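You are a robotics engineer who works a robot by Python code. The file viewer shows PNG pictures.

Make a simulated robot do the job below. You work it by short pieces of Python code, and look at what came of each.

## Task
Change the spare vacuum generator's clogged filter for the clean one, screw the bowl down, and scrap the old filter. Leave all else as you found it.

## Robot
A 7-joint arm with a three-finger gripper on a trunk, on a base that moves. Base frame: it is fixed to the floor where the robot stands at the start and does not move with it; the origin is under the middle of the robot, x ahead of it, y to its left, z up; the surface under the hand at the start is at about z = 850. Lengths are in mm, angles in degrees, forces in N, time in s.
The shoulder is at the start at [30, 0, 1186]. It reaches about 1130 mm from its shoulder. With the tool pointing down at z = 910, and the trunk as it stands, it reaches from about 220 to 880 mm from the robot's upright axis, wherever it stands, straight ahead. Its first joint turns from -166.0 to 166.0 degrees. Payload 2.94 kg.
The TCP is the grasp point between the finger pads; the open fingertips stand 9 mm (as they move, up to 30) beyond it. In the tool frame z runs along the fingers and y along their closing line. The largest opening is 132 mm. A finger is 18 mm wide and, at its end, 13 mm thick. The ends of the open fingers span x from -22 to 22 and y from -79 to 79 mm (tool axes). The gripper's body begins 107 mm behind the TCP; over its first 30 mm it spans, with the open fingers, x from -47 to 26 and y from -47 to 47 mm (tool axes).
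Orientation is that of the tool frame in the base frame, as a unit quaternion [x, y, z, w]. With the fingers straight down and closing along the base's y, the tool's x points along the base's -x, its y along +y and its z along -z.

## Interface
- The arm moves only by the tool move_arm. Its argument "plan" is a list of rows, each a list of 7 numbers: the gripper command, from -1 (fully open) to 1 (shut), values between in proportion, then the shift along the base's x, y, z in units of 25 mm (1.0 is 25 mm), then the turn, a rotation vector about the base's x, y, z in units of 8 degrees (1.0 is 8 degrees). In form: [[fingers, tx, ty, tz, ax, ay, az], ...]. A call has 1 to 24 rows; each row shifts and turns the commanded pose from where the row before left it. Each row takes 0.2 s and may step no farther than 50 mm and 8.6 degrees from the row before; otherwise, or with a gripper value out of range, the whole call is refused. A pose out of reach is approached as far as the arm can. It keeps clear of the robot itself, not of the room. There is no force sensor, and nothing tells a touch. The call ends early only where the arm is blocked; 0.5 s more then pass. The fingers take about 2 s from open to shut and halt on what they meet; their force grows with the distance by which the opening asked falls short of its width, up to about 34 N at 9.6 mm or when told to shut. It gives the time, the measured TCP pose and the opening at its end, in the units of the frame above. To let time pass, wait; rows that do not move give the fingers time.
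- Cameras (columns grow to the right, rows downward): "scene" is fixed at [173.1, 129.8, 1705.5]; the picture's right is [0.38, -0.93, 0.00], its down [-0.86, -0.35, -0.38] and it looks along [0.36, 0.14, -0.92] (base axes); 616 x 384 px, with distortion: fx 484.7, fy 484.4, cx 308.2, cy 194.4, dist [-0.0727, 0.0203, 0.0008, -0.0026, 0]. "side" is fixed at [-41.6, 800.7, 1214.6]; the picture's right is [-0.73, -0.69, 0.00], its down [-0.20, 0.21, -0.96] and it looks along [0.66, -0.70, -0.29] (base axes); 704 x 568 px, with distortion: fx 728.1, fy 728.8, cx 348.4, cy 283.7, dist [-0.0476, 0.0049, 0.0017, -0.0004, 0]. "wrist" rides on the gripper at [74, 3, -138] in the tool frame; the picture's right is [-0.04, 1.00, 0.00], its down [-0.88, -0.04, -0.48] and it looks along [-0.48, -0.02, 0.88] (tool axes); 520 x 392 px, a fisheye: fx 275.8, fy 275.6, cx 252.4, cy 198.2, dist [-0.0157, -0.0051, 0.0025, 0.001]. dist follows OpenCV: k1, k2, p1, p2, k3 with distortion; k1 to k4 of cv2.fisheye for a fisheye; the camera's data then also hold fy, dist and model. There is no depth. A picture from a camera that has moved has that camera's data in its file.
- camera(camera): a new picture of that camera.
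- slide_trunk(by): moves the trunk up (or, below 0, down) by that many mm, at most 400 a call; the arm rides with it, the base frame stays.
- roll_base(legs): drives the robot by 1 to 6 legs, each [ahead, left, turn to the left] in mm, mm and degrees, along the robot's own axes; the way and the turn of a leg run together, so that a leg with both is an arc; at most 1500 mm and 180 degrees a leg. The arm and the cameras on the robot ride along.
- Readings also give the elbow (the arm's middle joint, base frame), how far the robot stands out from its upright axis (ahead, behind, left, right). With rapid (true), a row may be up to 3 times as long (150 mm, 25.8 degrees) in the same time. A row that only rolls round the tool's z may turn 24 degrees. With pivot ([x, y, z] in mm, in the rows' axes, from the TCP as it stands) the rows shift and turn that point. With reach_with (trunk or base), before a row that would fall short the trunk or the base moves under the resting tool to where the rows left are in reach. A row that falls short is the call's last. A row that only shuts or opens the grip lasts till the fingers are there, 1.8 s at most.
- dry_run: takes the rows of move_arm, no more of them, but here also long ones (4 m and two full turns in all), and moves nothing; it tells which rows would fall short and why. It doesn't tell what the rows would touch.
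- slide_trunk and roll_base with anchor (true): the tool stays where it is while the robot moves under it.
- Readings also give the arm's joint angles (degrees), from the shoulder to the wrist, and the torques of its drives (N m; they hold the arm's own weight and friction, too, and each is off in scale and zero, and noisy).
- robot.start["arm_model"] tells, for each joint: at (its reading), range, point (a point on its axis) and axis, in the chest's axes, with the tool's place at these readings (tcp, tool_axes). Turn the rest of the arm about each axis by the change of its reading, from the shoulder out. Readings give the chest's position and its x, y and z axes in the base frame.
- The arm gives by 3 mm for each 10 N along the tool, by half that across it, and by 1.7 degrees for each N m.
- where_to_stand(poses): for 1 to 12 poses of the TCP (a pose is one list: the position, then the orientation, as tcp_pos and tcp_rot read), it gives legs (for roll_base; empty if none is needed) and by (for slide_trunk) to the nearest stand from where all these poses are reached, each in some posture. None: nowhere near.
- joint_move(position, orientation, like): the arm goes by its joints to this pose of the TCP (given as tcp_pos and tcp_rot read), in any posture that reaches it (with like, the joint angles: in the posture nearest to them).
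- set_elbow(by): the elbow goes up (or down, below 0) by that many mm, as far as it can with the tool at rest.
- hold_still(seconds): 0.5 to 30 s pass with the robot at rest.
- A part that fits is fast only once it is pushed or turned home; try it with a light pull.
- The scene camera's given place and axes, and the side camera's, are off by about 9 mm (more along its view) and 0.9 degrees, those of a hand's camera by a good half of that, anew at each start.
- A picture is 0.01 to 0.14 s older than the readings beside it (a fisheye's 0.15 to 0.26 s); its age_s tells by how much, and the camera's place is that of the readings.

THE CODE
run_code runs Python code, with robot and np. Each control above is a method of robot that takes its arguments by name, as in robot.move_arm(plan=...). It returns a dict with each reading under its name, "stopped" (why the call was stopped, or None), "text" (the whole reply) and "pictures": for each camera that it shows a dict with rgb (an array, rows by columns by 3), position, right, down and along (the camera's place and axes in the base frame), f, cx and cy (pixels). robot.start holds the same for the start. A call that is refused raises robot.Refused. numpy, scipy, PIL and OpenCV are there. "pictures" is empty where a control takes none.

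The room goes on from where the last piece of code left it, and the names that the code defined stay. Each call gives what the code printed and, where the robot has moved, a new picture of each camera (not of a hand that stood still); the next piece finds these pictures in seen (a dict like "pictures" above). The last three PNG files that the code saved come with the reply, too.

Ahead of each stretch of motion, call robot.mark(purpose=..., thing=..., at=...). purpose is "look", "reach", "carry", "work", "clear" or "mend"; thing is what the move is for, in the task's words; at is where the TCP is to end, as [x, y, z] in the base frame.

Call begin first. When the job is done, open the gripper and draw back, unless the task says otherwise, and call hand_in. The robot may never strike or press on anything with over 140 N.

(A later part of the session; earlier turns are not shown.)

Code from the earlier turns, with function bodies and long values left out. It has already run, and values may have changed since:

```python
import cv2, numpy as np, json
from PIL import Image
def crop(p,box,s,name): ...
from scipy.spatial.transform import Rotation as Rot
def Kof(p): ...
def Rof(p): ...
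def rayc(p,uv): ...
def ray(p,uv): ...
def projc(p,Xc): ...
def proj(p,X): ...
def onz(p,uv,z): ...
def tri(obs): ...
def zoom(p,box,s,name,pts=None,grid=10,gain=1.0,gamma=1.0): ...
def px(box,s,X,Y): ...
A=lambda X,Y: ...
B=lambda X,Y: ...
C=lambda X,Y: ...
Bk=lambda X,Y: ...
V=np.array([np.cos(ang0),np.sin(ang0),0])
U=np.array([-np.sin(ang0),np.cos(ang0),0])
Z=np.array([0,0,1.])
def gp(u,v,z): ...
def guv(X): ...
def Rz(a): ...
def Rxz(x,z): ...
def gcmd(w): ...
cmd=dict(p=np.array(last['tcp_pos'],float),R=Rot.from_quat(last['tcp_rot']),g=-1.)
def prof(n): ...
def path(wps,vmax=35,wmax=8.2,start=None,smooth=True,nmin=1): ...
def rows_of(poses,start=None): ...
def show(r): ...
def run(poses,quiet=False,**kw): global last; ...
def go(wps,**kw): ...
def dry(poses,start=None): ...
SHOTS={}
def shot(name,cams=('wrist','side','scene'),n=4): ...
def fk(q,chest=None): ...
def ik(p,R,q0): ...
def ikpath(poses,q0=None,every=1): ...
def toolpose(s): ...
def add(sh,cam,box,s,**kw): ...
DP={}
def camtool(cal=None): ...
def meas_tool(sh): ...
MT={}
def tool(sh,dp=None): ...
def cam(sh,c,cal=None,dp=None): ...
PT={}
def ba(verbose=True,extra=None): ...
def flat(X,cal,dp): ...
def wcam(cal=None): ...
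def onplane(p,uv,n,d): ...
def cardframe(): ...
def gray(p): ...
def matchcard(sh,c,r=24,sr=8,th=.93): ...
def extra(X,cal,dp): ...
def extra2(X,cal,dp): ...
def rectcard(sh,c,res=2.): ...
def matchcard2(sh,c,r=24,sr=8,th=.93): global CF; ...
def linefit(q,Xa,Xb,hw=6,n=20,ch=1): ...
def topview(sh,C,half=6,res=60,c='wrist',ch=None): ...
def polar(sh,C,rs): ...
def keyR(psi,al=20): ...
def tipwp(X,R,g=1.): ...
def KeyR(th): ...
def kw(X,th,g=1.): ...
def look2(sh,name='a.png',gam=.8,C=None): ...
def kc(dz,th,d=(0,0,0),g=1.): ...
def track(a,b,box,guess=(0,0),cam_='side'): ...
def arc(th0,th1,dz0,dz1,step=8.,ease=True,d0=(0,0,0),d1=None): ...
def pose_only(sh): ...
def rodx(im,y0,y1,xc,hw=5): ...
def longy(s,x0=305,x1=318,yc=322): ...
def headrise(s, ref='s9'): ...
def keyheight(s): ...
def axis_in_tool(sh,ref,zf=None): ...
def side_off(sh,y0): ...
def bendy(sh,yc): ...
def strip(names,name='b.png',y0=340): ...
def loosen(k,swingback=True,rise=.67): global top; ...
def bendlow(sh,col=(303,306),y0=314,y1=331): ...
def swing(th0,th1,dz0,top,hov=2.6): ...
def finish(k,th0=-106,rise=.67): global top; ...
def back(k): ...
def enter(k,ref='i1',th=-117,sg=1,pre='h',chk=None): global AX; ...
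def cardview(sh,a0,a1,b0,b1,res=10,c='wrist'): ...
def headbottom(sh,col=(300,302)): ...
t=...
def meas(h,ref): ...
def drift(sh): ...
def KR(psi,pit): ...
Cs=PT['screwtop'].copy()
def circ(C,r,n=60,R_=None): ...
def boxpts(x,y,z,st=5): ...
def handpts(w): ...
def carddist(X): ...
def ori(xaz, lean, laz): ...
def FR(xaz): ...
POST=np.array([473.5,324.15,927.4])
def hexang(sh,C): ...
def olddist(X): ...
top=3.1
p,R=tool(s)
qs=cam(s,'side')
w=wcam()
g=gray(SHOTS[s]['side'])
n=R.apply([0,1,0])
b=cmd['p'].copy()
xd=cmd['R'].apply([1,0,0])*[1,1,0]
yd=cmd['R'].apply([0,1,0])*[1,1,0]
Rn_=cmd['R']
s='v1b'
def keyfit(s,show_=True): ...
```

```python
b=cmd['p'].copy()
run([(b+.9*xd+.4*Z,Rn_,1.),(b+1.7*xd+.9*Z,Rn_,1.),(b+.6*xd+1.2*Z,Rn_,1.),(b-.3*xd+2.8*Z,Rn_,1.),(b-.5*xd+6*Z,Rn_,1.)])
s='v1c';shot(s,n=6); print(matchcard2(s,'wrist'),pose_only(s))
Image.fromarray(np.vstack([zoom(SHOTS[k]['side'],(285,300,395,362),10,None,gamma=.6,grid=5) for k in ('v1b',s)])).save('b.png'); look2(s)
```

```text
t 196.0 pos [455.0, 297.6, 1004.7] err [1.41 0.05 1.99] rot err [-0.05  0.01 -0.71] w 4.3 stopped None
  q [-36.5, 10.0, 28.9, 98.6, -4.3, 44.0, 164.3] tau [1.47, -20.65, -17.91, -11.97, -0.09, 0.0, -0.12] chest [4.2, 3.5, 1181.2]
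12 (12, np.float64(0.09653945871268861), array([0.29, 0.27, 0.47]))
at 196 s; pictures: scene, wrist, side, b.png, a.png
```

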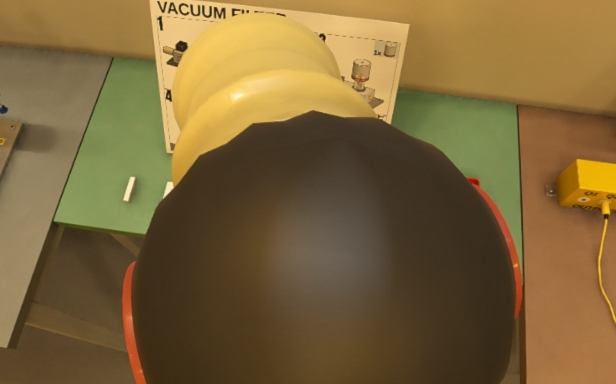

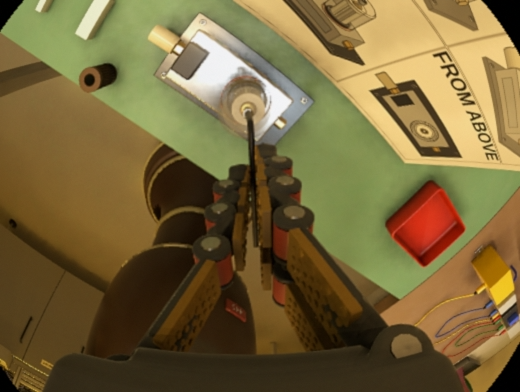

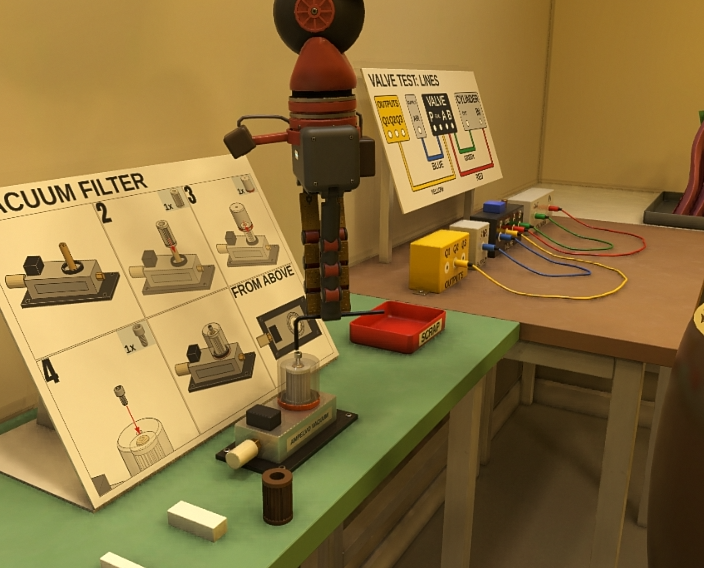

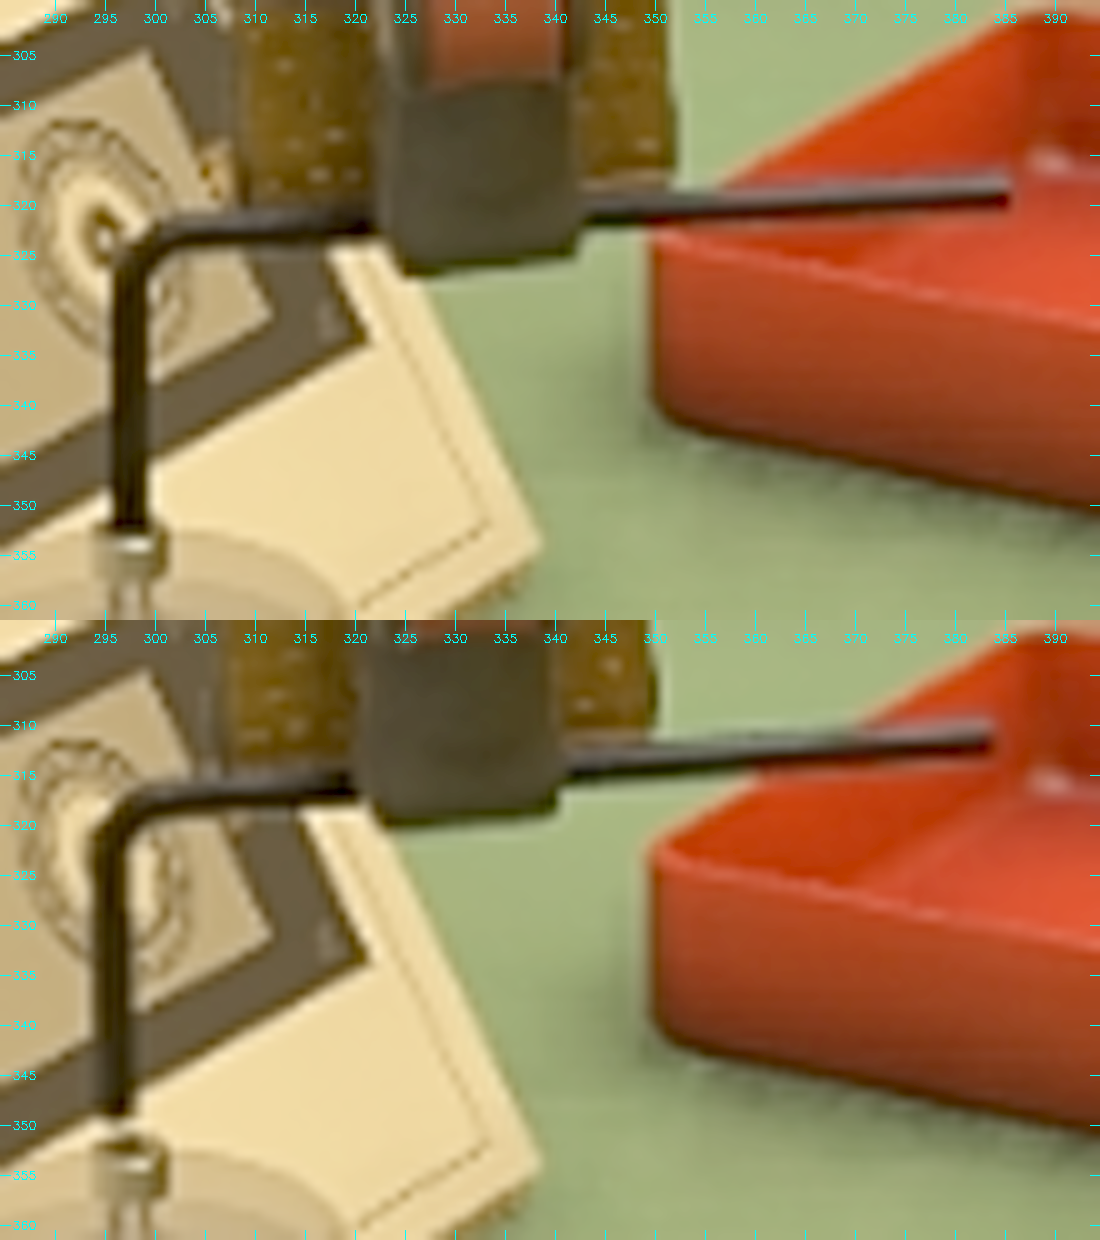

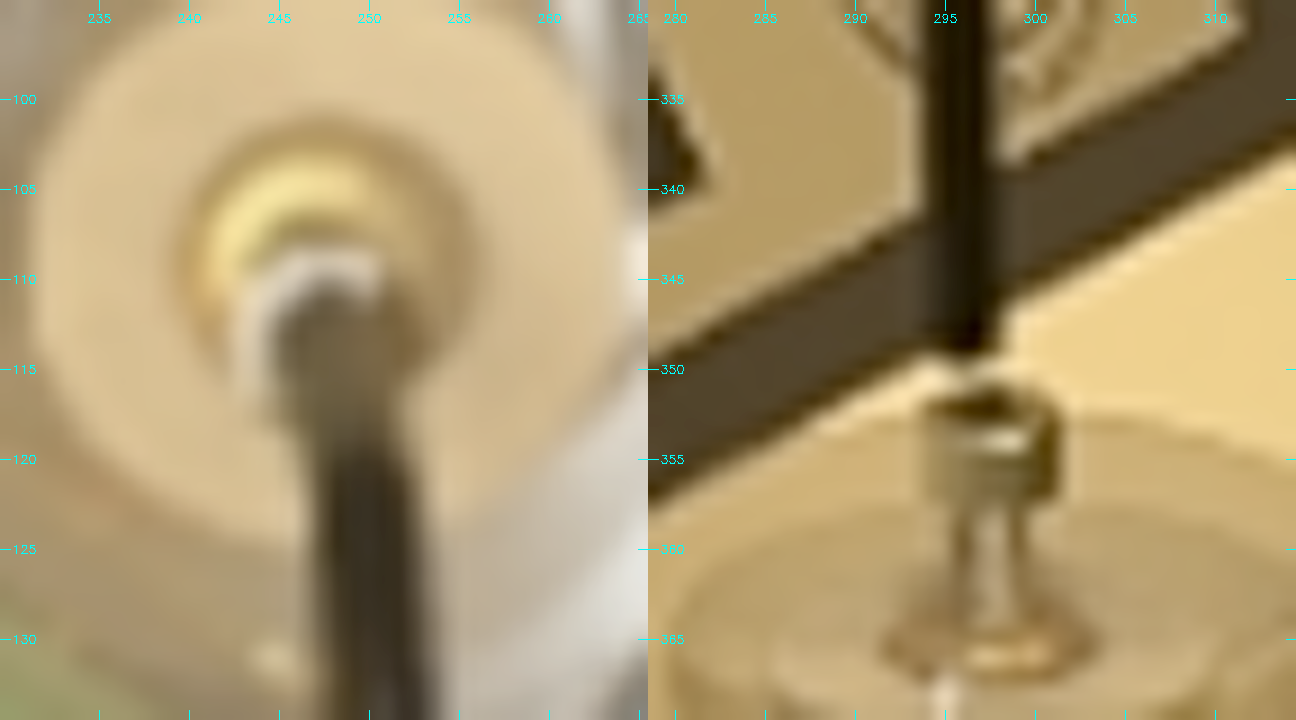

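```python
s='v1c';p,R=tool(s);qs=cam(s,'side');n=R.apply([0,1,0])
def inkey(uv,y=-.3): return R.inv().apply(onplane(qs,uv,n,n@p+y)-p)
A1=inkey((305,317.4));A2=inkey((383,310.9));T=inkey((296.1,348.7),-1.4); print(A1,A2,T,'pitch',np.degrees(np.arctan2(A2[2]-A1[2],A1[0]-A2[0])))
print('thumb tip',R.inv().apply(onplane(qs,(330,319.8),n,n@p-9)-p))
p,R=tool('h1');n=R.apply([0,1,0]); print('first grip',inkey((305,317.6)),inkey((380,309.6)),inkey((296.3,349.8),-1.3),R.inv().apply(onplane(qs,(330,323.2),n,n@p-9)-p))
print(drift(s)[0],[guv(PT[k]) for k in ('body_fl','body_fr')])
q=cam('t3','wrist'); print('block',guv(onz(q,[px((200,85),6,176,62),px((200,85),6,362,54)],900.5)))
```

```text
[24.56 -0.3  23.57] [-57.61  -0.3   25.57] [35.69 -1.4  56.51] pitch 1.3943139815092362
thumb tip [ 0.32 -9.   25.63]
first grip [25.42 -0.3  20.03] [-58.07  -0.3   22.74] [35.96 -1.3  53.65] [ 1.48 -9.   26.45]
[ 2.01  0.73 -0.07] [array([ 65.91, -25.45, 885.95]), array([-42.09, -25.67, 885.32])]
block [[ 43.15  14.86 900.5 ]
 [ 42.7  -13.21 900.5 ]]
at 196 s; pictures: none, as the robot has not moved
```

```python
qc=cam('s0','scene'); print([guv(onz(qc,uv,851)) for uv in [(54,222),(300,258)]], guv(onz(cam('t3','wrist'),(336,40),851)))
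tipT=np.array([36.0,-1.4,57.0]); dT=np.array([.024,-.035,1]);dT/=np.linalg.norm(dT)
DR=np.array([1.8,.6,0])
Rp=Rot.from_rotvec(-U*np.radians(2.8))*KeyR(14.3)
print(Rp.apply([-1,0,0]),Rp.apply(dT))
prop=gp(30,-95,851)
t0=cmd['p']+cmd['R'].apply(tipT)
wps=[tipwp(t0+8*Z-8*V,KeyR(-108)),tipwp(gp(12,-60,945)-DR,KeyR(-45)),tipwp(prop+72*Z-DR,KeyR(5)),tipwp(prop+50*Z-DR,Rp),tipwp(prop+5*Z-DR,Rp)]
poses=path(wps,vmax=[10,25,25,18,16],wmax=8.4); HP=handpts(5)
print(len(poses),min(olddist(a[0]+a[1].apply(HP)) for a in poses),min(carddist(a[0]+a[1].apply(HP)) for a in poses))
print(np.array([np.r_[guv(a[0]+a[1].apply(tipT)),guv(a[0]+a[1].apply([-58,0,26]))] for a in poses])[::2].round(0))
robot.mark(purpose='mend',thing='hex key (deeper grip)',at=tipwp(prop,Rp)[0].tolist())
run(poses); s='p1'; shot(s,n=5)
uv=proj(cam(s,'side'),prop); zoom(SHOTS[s]['side'],(uv[0]-90,uv[1]-90,uv[0]+30,uv[1]+20),9,'b.png',gamma=.7,pts=[uv])
zoom(SHOTS[s]['wrist'],(190,70,330,280),5,'a.png',gamma=.7)
```

```text
[array([385.59, -99.14, 851.  ]), array([ -82.38, -105.24,  851.  ])] [-13.66 -99.03 851.  ]
[0.97 0.25 0.07] [ 0.05  0.01 -1.  ]
22 68.96334481235473 111.27699280990055
[[ -8.  -1. 946. -73. -67. 980.]
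 [ -8.  -8. 952. -87. -57. 985.]
 [  1. -22. 950. -88. -47. 984.]
 [  8. -36. 948. -86. -35. 982.]
 [ 11. -50. 947. -78. -23. 980.]
 [ 13. -64. 944. -65. -13. 977.]
 [ 20. -77. 937. -40.  -6. 970.]
 [ 26. -89. 930. -13.  -4. 963.]
 [ 30. -97. 921.  17.  -5. 954.]
 [ 30. -97. 887.  30.  -5. 925.]
 [ 30. -97. 861.  30.  -5. 899.]]
t 200.7 pos [403.0, 343.7, 916.5] err [ 2.35 -0.87  1.02] rot err [ 0.01  0.12 -0.35] w 4.3 stopped None
  q [-42.7, 12.1, 35.9, 102.5, -0.5, 24.7, 29.2] tau [0.54, -21.35, -17.14, -9.77, -0.06, -0.25, -0.06] chest [4.0, 3.6, 1186.6]
at 201 s; pictures: scene, wrist, side, b.png, a.png
```

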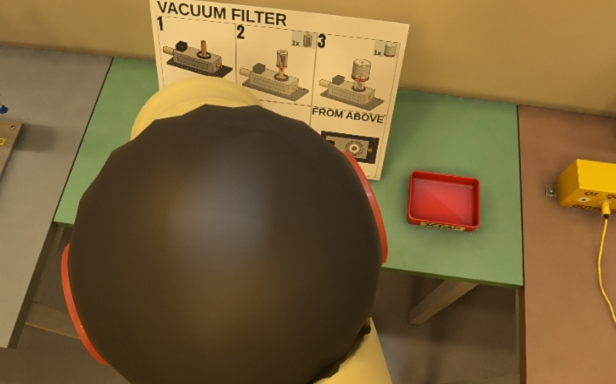

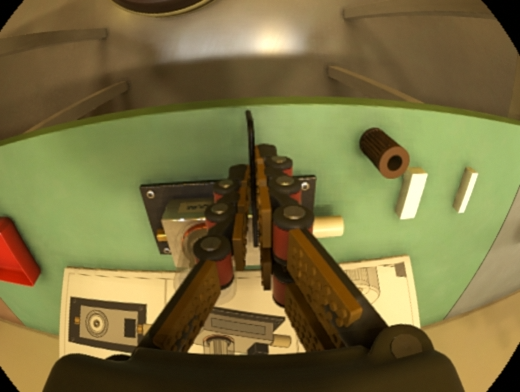

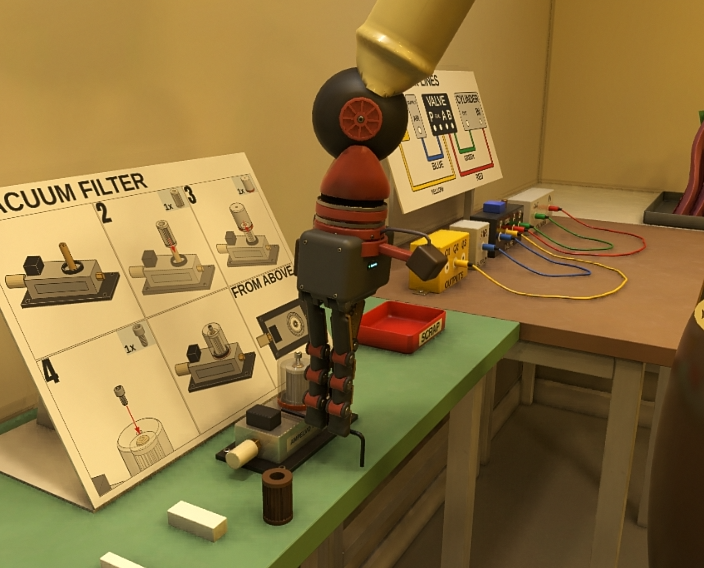

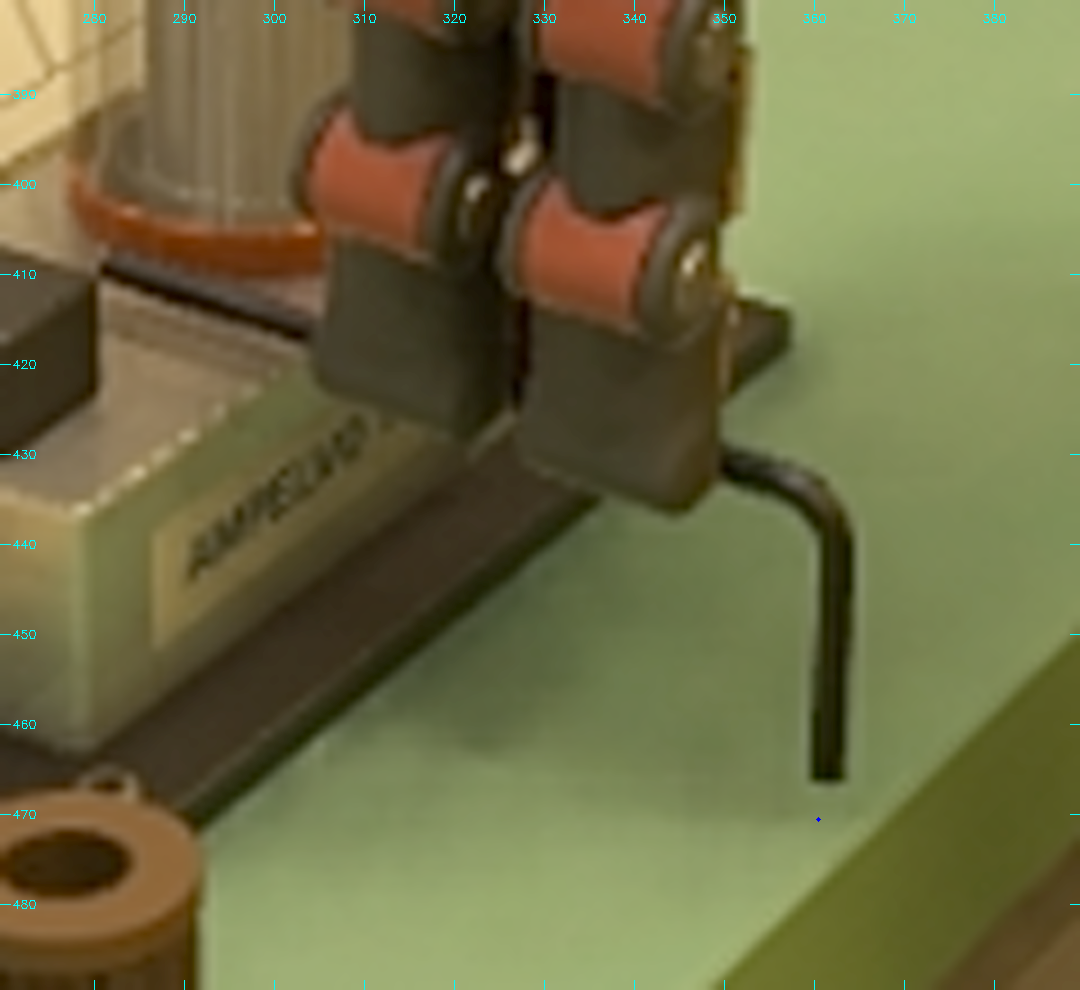

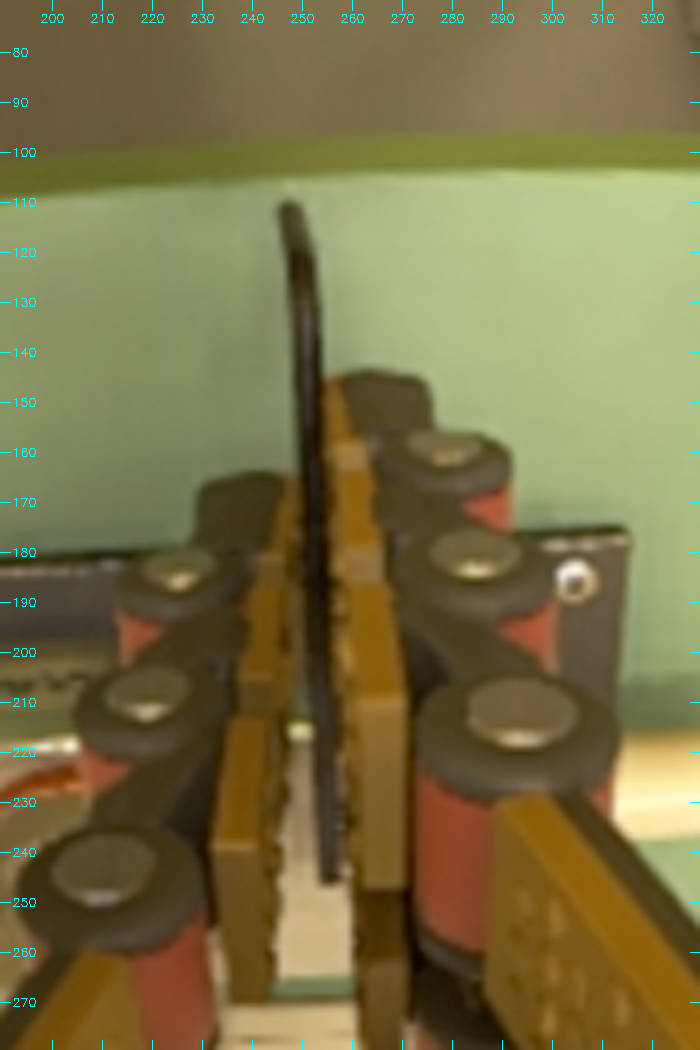

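```python
import inspect
top=2.45
print(cmd)
print(U,V,gp(0,0,0))
```

```text
{'p': array([400.65, 344.57, 915.48]), 'R': Rotation.from_matrix(array([[-0.97, -0.25,  0.06],
                            [-0.25,  0.97,  0.05],
                            [-0.07,  0.03, -1.  ]])), 'g': 1.0}
[-0.25  0.97  0.  ] [0.97 0.25 0.  ] [471.  332.3   0. ]
at 201 s; pictures: none, as the robot has not moved
```

```python
s=shot('v0')
print(s['r']['tcp_pos'],s['r']['tcp_rot'],s['r'].keys())
p,R=tool('v0'); print(p,guv(p)); tip=p+R.apply(tipT); print('tip',tip,guv(tip)); print(R.apply(dT), tipT,dT)
t=proj(cam('v0','side'),tip); print(t)
zoom(s['side'],(t[0]-90,t[1]-110,t[0]+90,t[1]+50),5,'a.png',pts=[t],grid=20)
zoom(s['wrist'],(0,0,520,392),2,'b.png',grid=50)
zoom(s['scene'],(0,0,616,384),2,'c.png',grid=50)
```

```text
Traceback (most recent call last):
  File "code87", line 3, in <module>
    print(s['r']['tcp_pos'],s['r']['tcp_rot'],s['r'].keys())
          ~~~~~~^^^^^^^^^^^
KeyError: 'tcp_pos'
at 201 s; pictures: none, as the robot has not moved
```

```python
s=SHOTS['v0']
print(s['r'].keys(), s['last'].keys()); print(s['last']['text'])
p,R=tool('v0'); print(p,guv(p)); tip=p+R.apply(tipT); print('tip',tip,guv(tip)); print(R.apply(dT), tipT,dT)
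t=proj(cam('v0','side'),tip); print(t)
zoom(s['side'],(t[0]-90,t[1]-110,t[0]+90,t[1]+50),5,'a.png',pts=[t],grid=20)
zoom(s['wrist'],(0,0,520,392),2,'b.png',grid=50)
zoom(s['scene'],(0,0,616,384),2,'c.png',grid=50)
```

```text
dict_keys(['stopped', 'text', 'taken']) dict_keys(['stopped', 'text', 't', 'tcp_pos', 'tcp_rot', 'grip_width', 'joint angles', 'joint torques', 'elbow', "joints allow a turn about the tool's z of", 'trunk travel left (down, up)', 'robot x, y, heading', 'stands out', 'chest position', 'chest axes'])
t: 200.7
tcp_pos: [403.0, 343.7, 916.5]
tcp_rot: [-0.122, 0.992, 0.022, 0.033]
grip_width: 4.3
joint angles: [-42.7, 12.1, 35.9, 102.5, -0.5, 24.7, 29.2]
joint torques: [0.54, -21.35, -17.14, -9.77, -0.06, -0.25, -0.06]
elbow: [206.8, 162.1, 1524.7]
joints allow a turn about the tool's z of: [140.0, -200.0]
trunk travel left (down, up): [-250.0, 290.0]
robot x, y, heading: [1.4, 3.5, 0.1]
stands out: [453.0, 270.0, 396.0, 270.0]
chest position: [4.0, 3.6, 1186.6]
chest axes: [[1.0, 0.0, -0.0034], [0.0, 1.0, -0.0036], [0.0034, 0.0036, 1.0]]
[403.21 343.89 916.31] [ 27.97 -62.83 916.31]
tip [372.17 336.81 856.87] [ 28.78 -94.65 856.87]
[ 0.05  0.01 -1.  ] [36.  -1.4 57. ] [ 0.02 -0.03  1.  ]
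[360.7  464.44]
at 201 s; pictures: a.png, b.png, c.png
```

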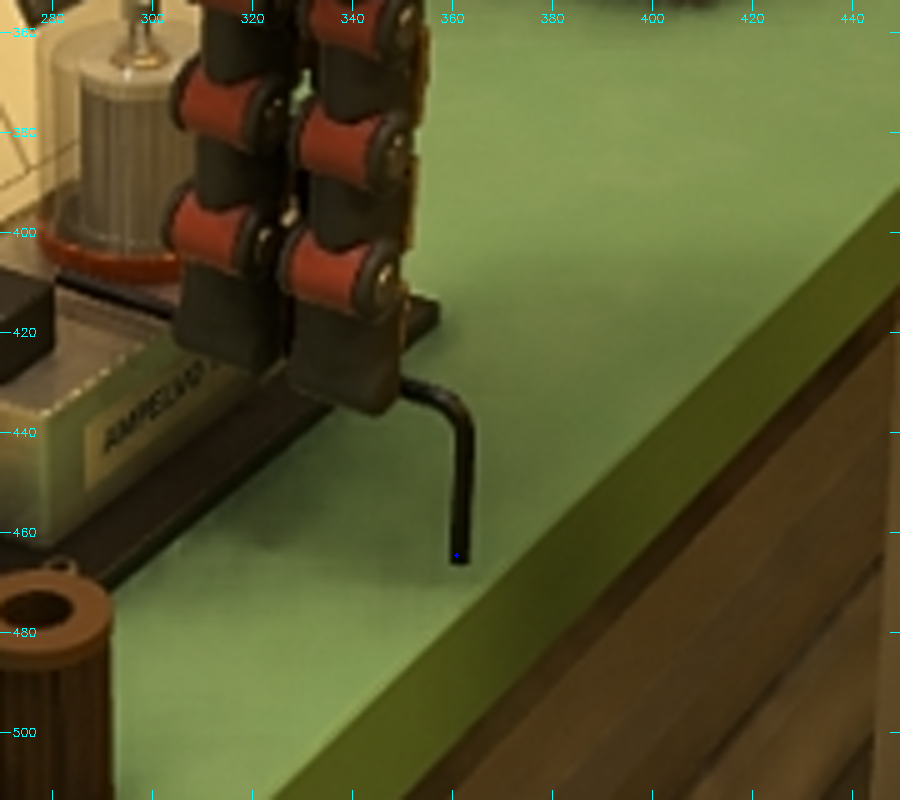

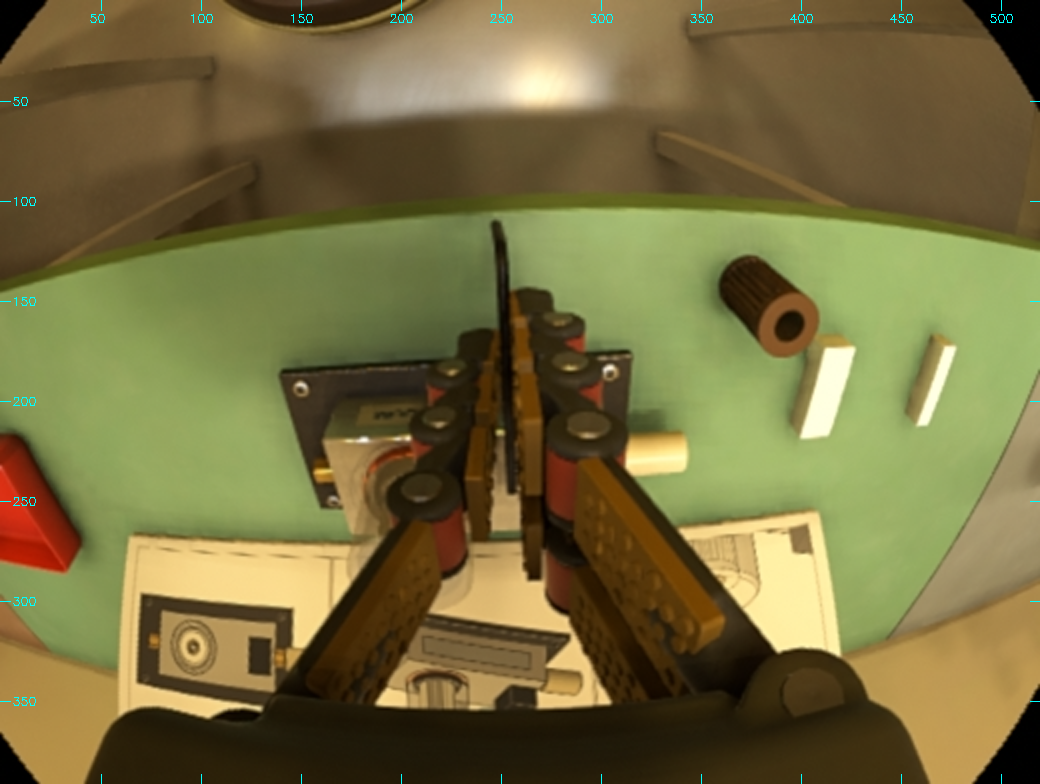

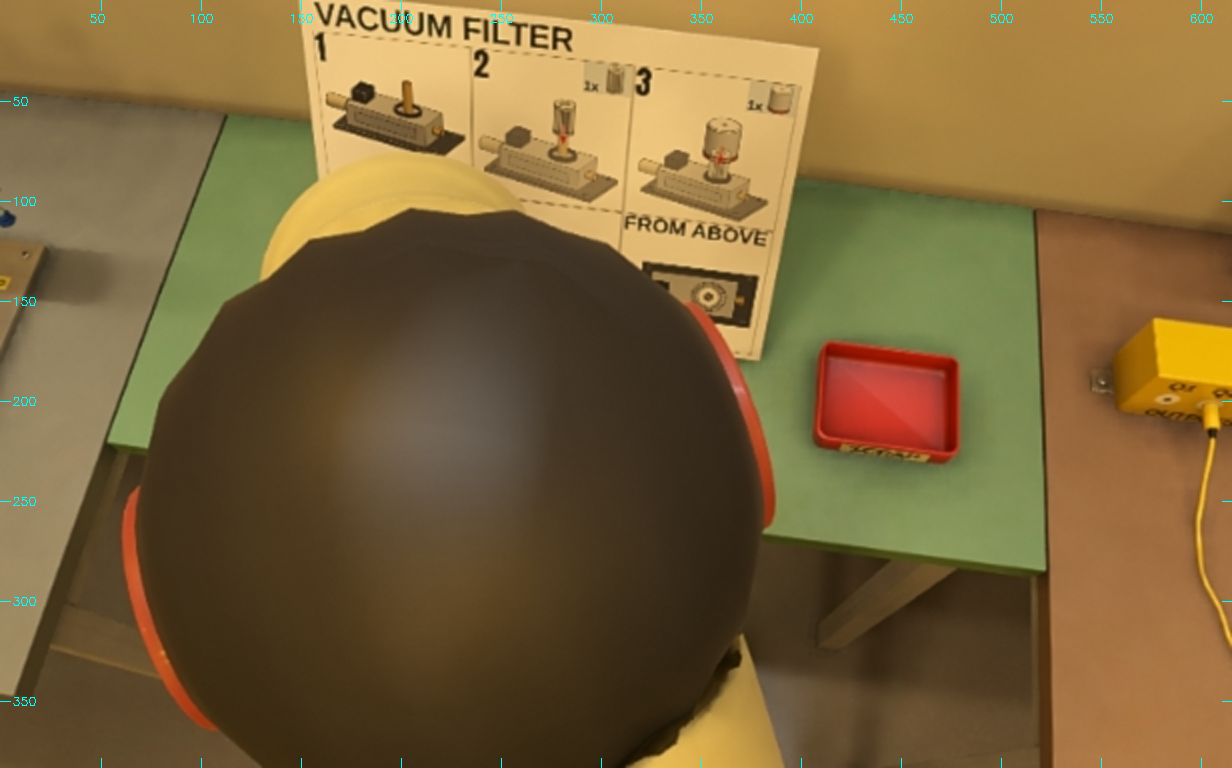

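```python
p1=cmd['p']+6*V-5.0*Z
robot.mark(purpose='mend',thing='hex key',at=(p1+[2.3,-.7,1]).round(1).tolist())
go([(cmd['p']+5*V-1.0*Z,cmd['R'],1.),(p1,cmd['R'],1.)],vmax=3,nmin=4)
s=shot('v1',cams=('wrist','side'))
p,R=tool('v1'); print(p,guv(p)); tip=p+R.apply(tipT); print('tip',tip,guv(tip))
t=proj(cam('v1','side'),tip); print(t)
zoom(s['side'],(t[0]-100,t[1]-90,t[0]+30,t[1]+25),7,'a.png',pts=[t],grid=10,gamma=.75)
print(track('v0','v1',(352,425,370,468),(-4,3)))
print(track('v0','v1',(328,400,350,432),(-4,3)))
```

```text
t 202.3 pos [408.1, 344.4, 912.1] err [ 1.63 -1.65  1.62] rot err [ 0.05 -0.1  -0.58] w 4.3 stopped None
  q [-42.5, 12.9, 36.0, 101.8, -0.7, 24.4, 29.2] tau [-0.65, -19.63, -15.84, -8.71, 0.12, -0.17, -0.29] chest [3.9, 3.3, 1186.7]
[454.55 294.83 994.69] [-32.25 -25.19 994.69]
tip [473.82 321.79 935.97] [-10.88   0.14 935.97]
[299.06 355.81]
(array([-4.99,  1.92]), np.float64(5.6))
(array([-4.88,  2.23]), np.float64(3.5))
at 202 s; pictures: scene, wrist, side, a.png
```

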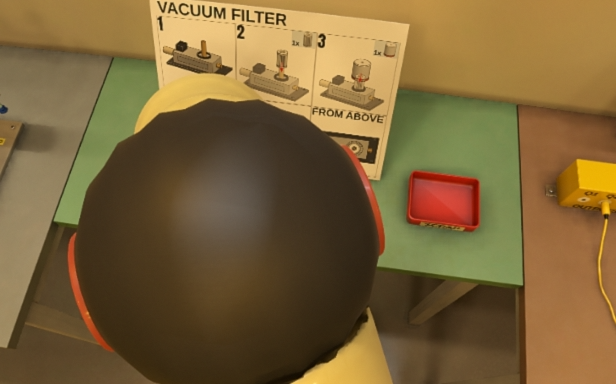

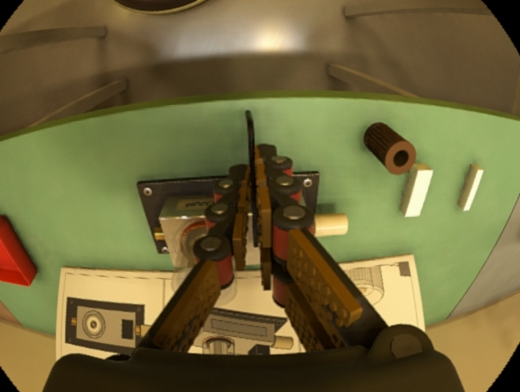

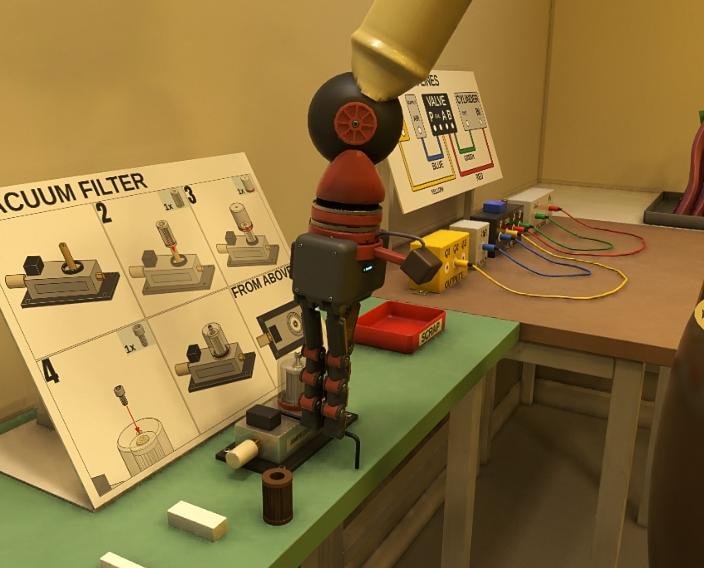

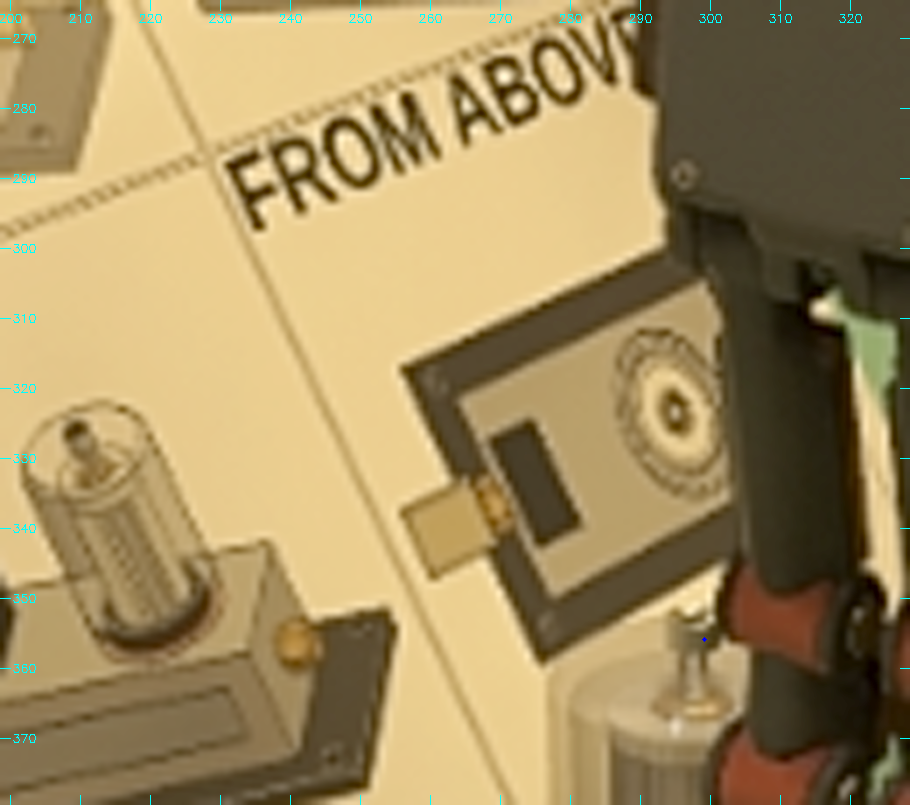

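```python
_shot=shot
def shot(name,cams=('wrist','side','scene'),n=4):
    MT.pop(name,None); DP.pop(name,None)
    return _shot(name,cams,n)
MT.pop('v1',None); DP.pop('v1',None)
s=SHOTS['v1']
p,R=tool('v1'); print(p,guv(p)); tip=p+R.apply(tipT); print('tip',tip,guv(tip))
t=proj(cam('v1','side'),tip); print(t)
zoom(s['side'],(t[0]-100,t[1]-90,t[0]+30,t[1]+25),7,'a.png',pts=[t],grid=10,gamma=.75)
print(track('v0','v1',(282,404,300,420),(-4,2)))
t2=proj(cam('v1','wrist'),tip)
zoom(s['wrist'],(215,90,295,170),10,'b.png',pts=[t2],grid=10,gamma=.75)
```

```text
[408.69 344.33 911.81] [ 27.05 -57.4  911.81]
tip [377.82 337.42 852.25] [ 27.98 -89.02 852.25]
[355.9  466.81]
(array([-2.4 ,  2.53]), np.float64(19.0))
at 202 s; pictures: a.png, b.png
```

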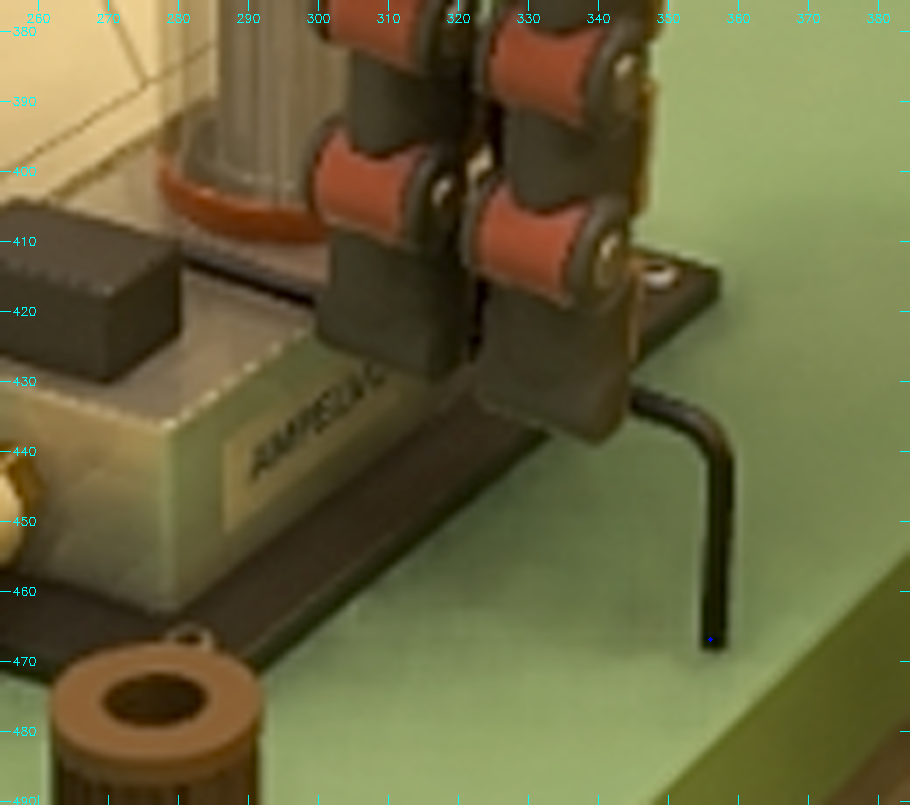

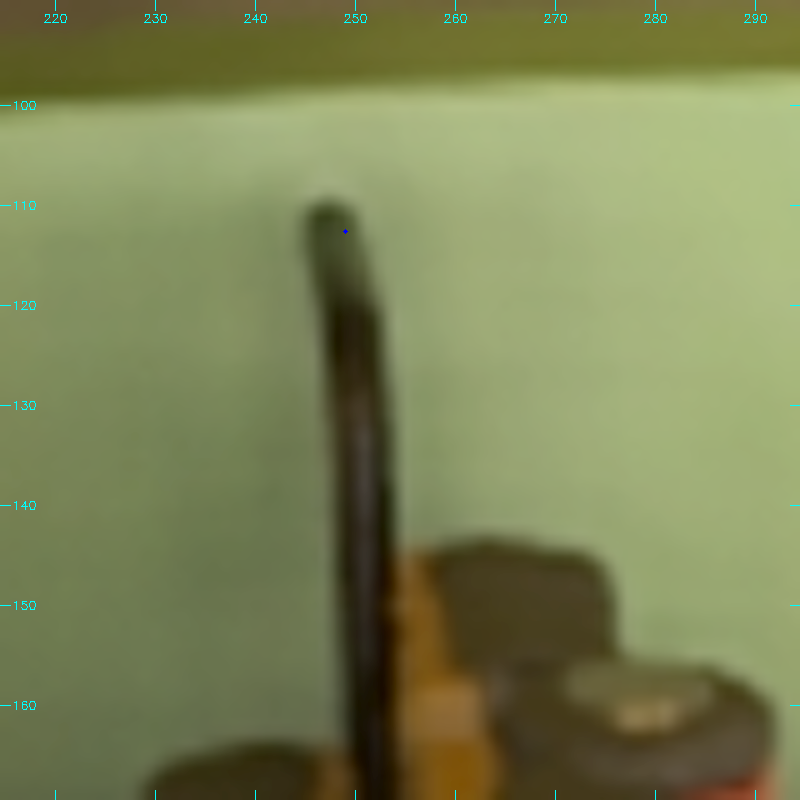

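```python
p2=cmd['p']-3.5*Z; p3=p2-4.8*Z; R_=cmd['R']; g8=gcmd(8.)
robot.mark(purpose='mend',thing='hex key',at=(p3+[2,-1,1]).round(1).tolist())
run([(cmd['p']-1.8*Z,R_,1.),(p2,R_,1.),(p2,R_,g8),(p2-1.6*Z,R_,g8),(p2-3.4*Z,R_,g8),(p3,R_,g8)])
s=shot('rg2',cams=('wrist','side'))
p,R=tool('rg2'); print(p,guv(p))
zoom(s['side'],(255,375,385,490),7,'a.png',grid=10,gamma=.75)
zoom(s['wrist'],(205,90,305,270),5,'b.png',grid=10,gamma=.75)
```

```text
t 203.9 pos [408.3, 345.9, 902.2] err [ 1.83 -0.15  0.02] rot err [-0.34  0.19 -0.47] w 8.1 stopped None
  q [-42.5, 14.0, 36.3, 101.1, -0.6, 24.0, 29.2] tau [0.34, -21.49, -17.2, -8.97, -0.05, -0.35, -0.2] chest [4.2, 3.7, 1186.6]
[408.7  345.48 902.36] [ 28.16 -57.11 902.36]
at 204 s; pictures: scene, wrist, side, a.png, b.png
```

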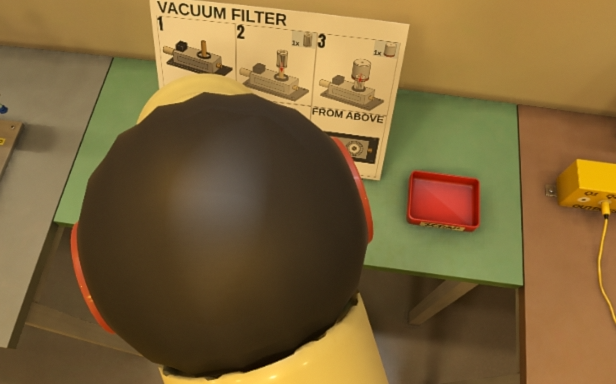

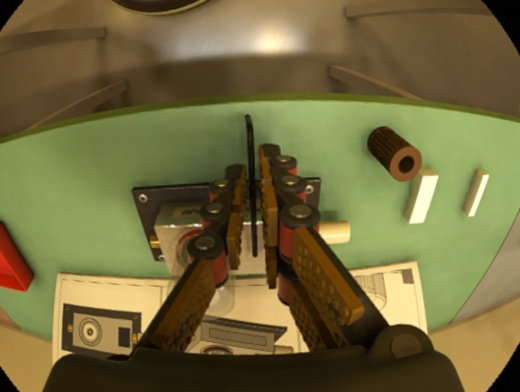

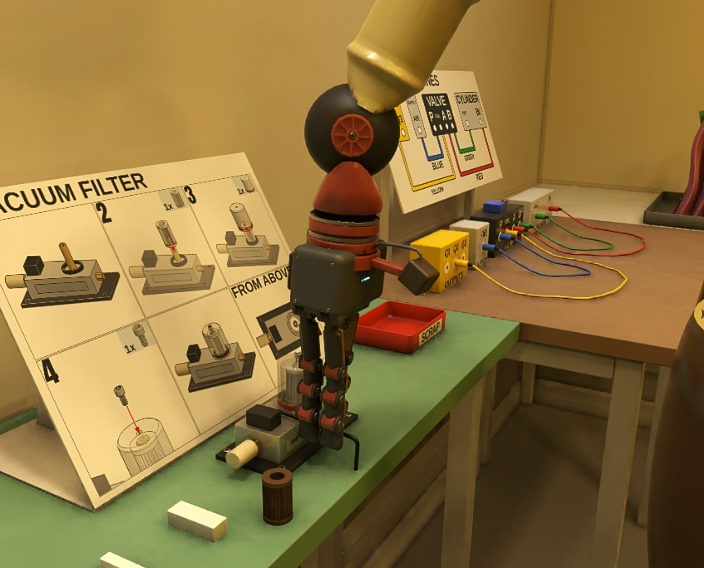

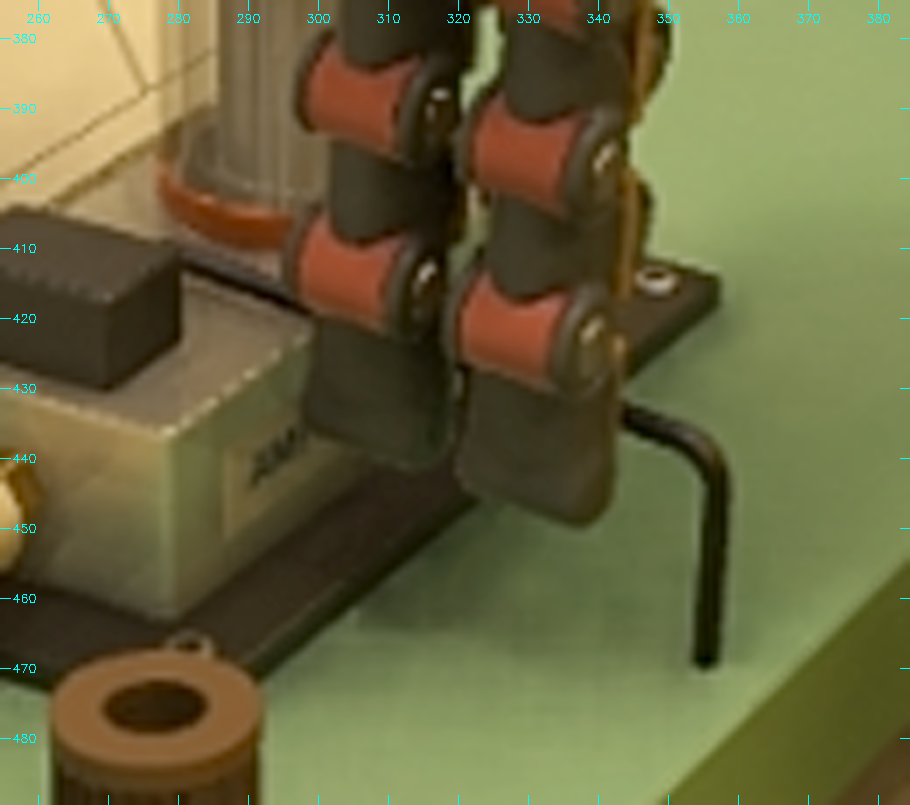

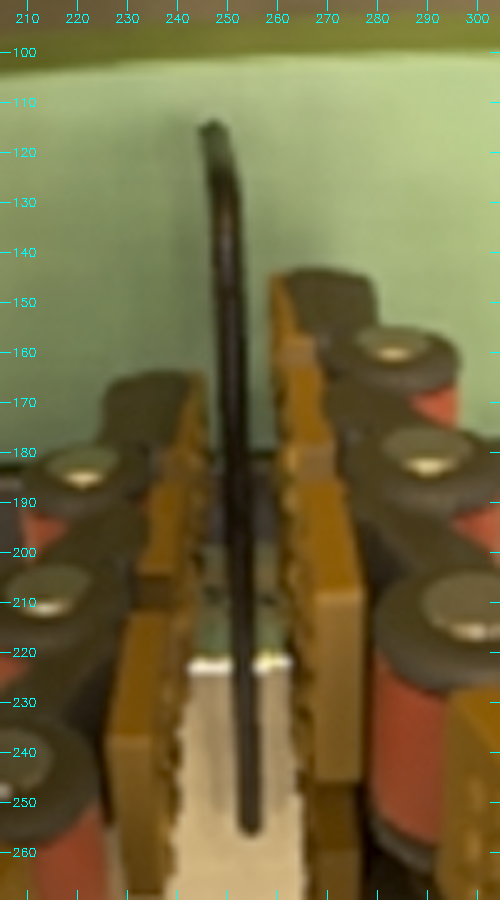

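```python
robot.mark(purpose='mend',thing='hex key',at=[408.5,345.5,902.3])
run([(cmd['p'],cmd['R'],1.)])
s=shot('rg3',cams=('wrist','side'),n=6)
p,R=tool('rg3'); print(p,guv(p))
zoom(s['side'],(325,420,375,480),14,'a.png',grid=5,gamma=.75)
zoom(s['wrist'],(225,100,275,160),14,'b.png',grid=5,gamma=.75)
zoom(s['wrist'],(205,90,305,270),5,'c.png',grid=10,gamma=.75)
```

```text
t 205.1 pos [408.6, 346.0, 901.6] err [ 2.13 -0.05 -0.58] rot err [-0.08 -0.   -0.58] w 3.7 stopped None
  q [-42.7, 13.9, 36.5, 101.3, -1.1, 23.4, 29.8] tau [0.24, -21.06, -17.37, -9.27, -0.07, -0.28, -0.2] chest [4.1, 3.6, 1186.6]
[408.74 346.52 901.7 ] [ 29.16 -56.82 901.7 ]
at 205 s; pictures: scene, wrist, side, a.png, b.png, c.png
```

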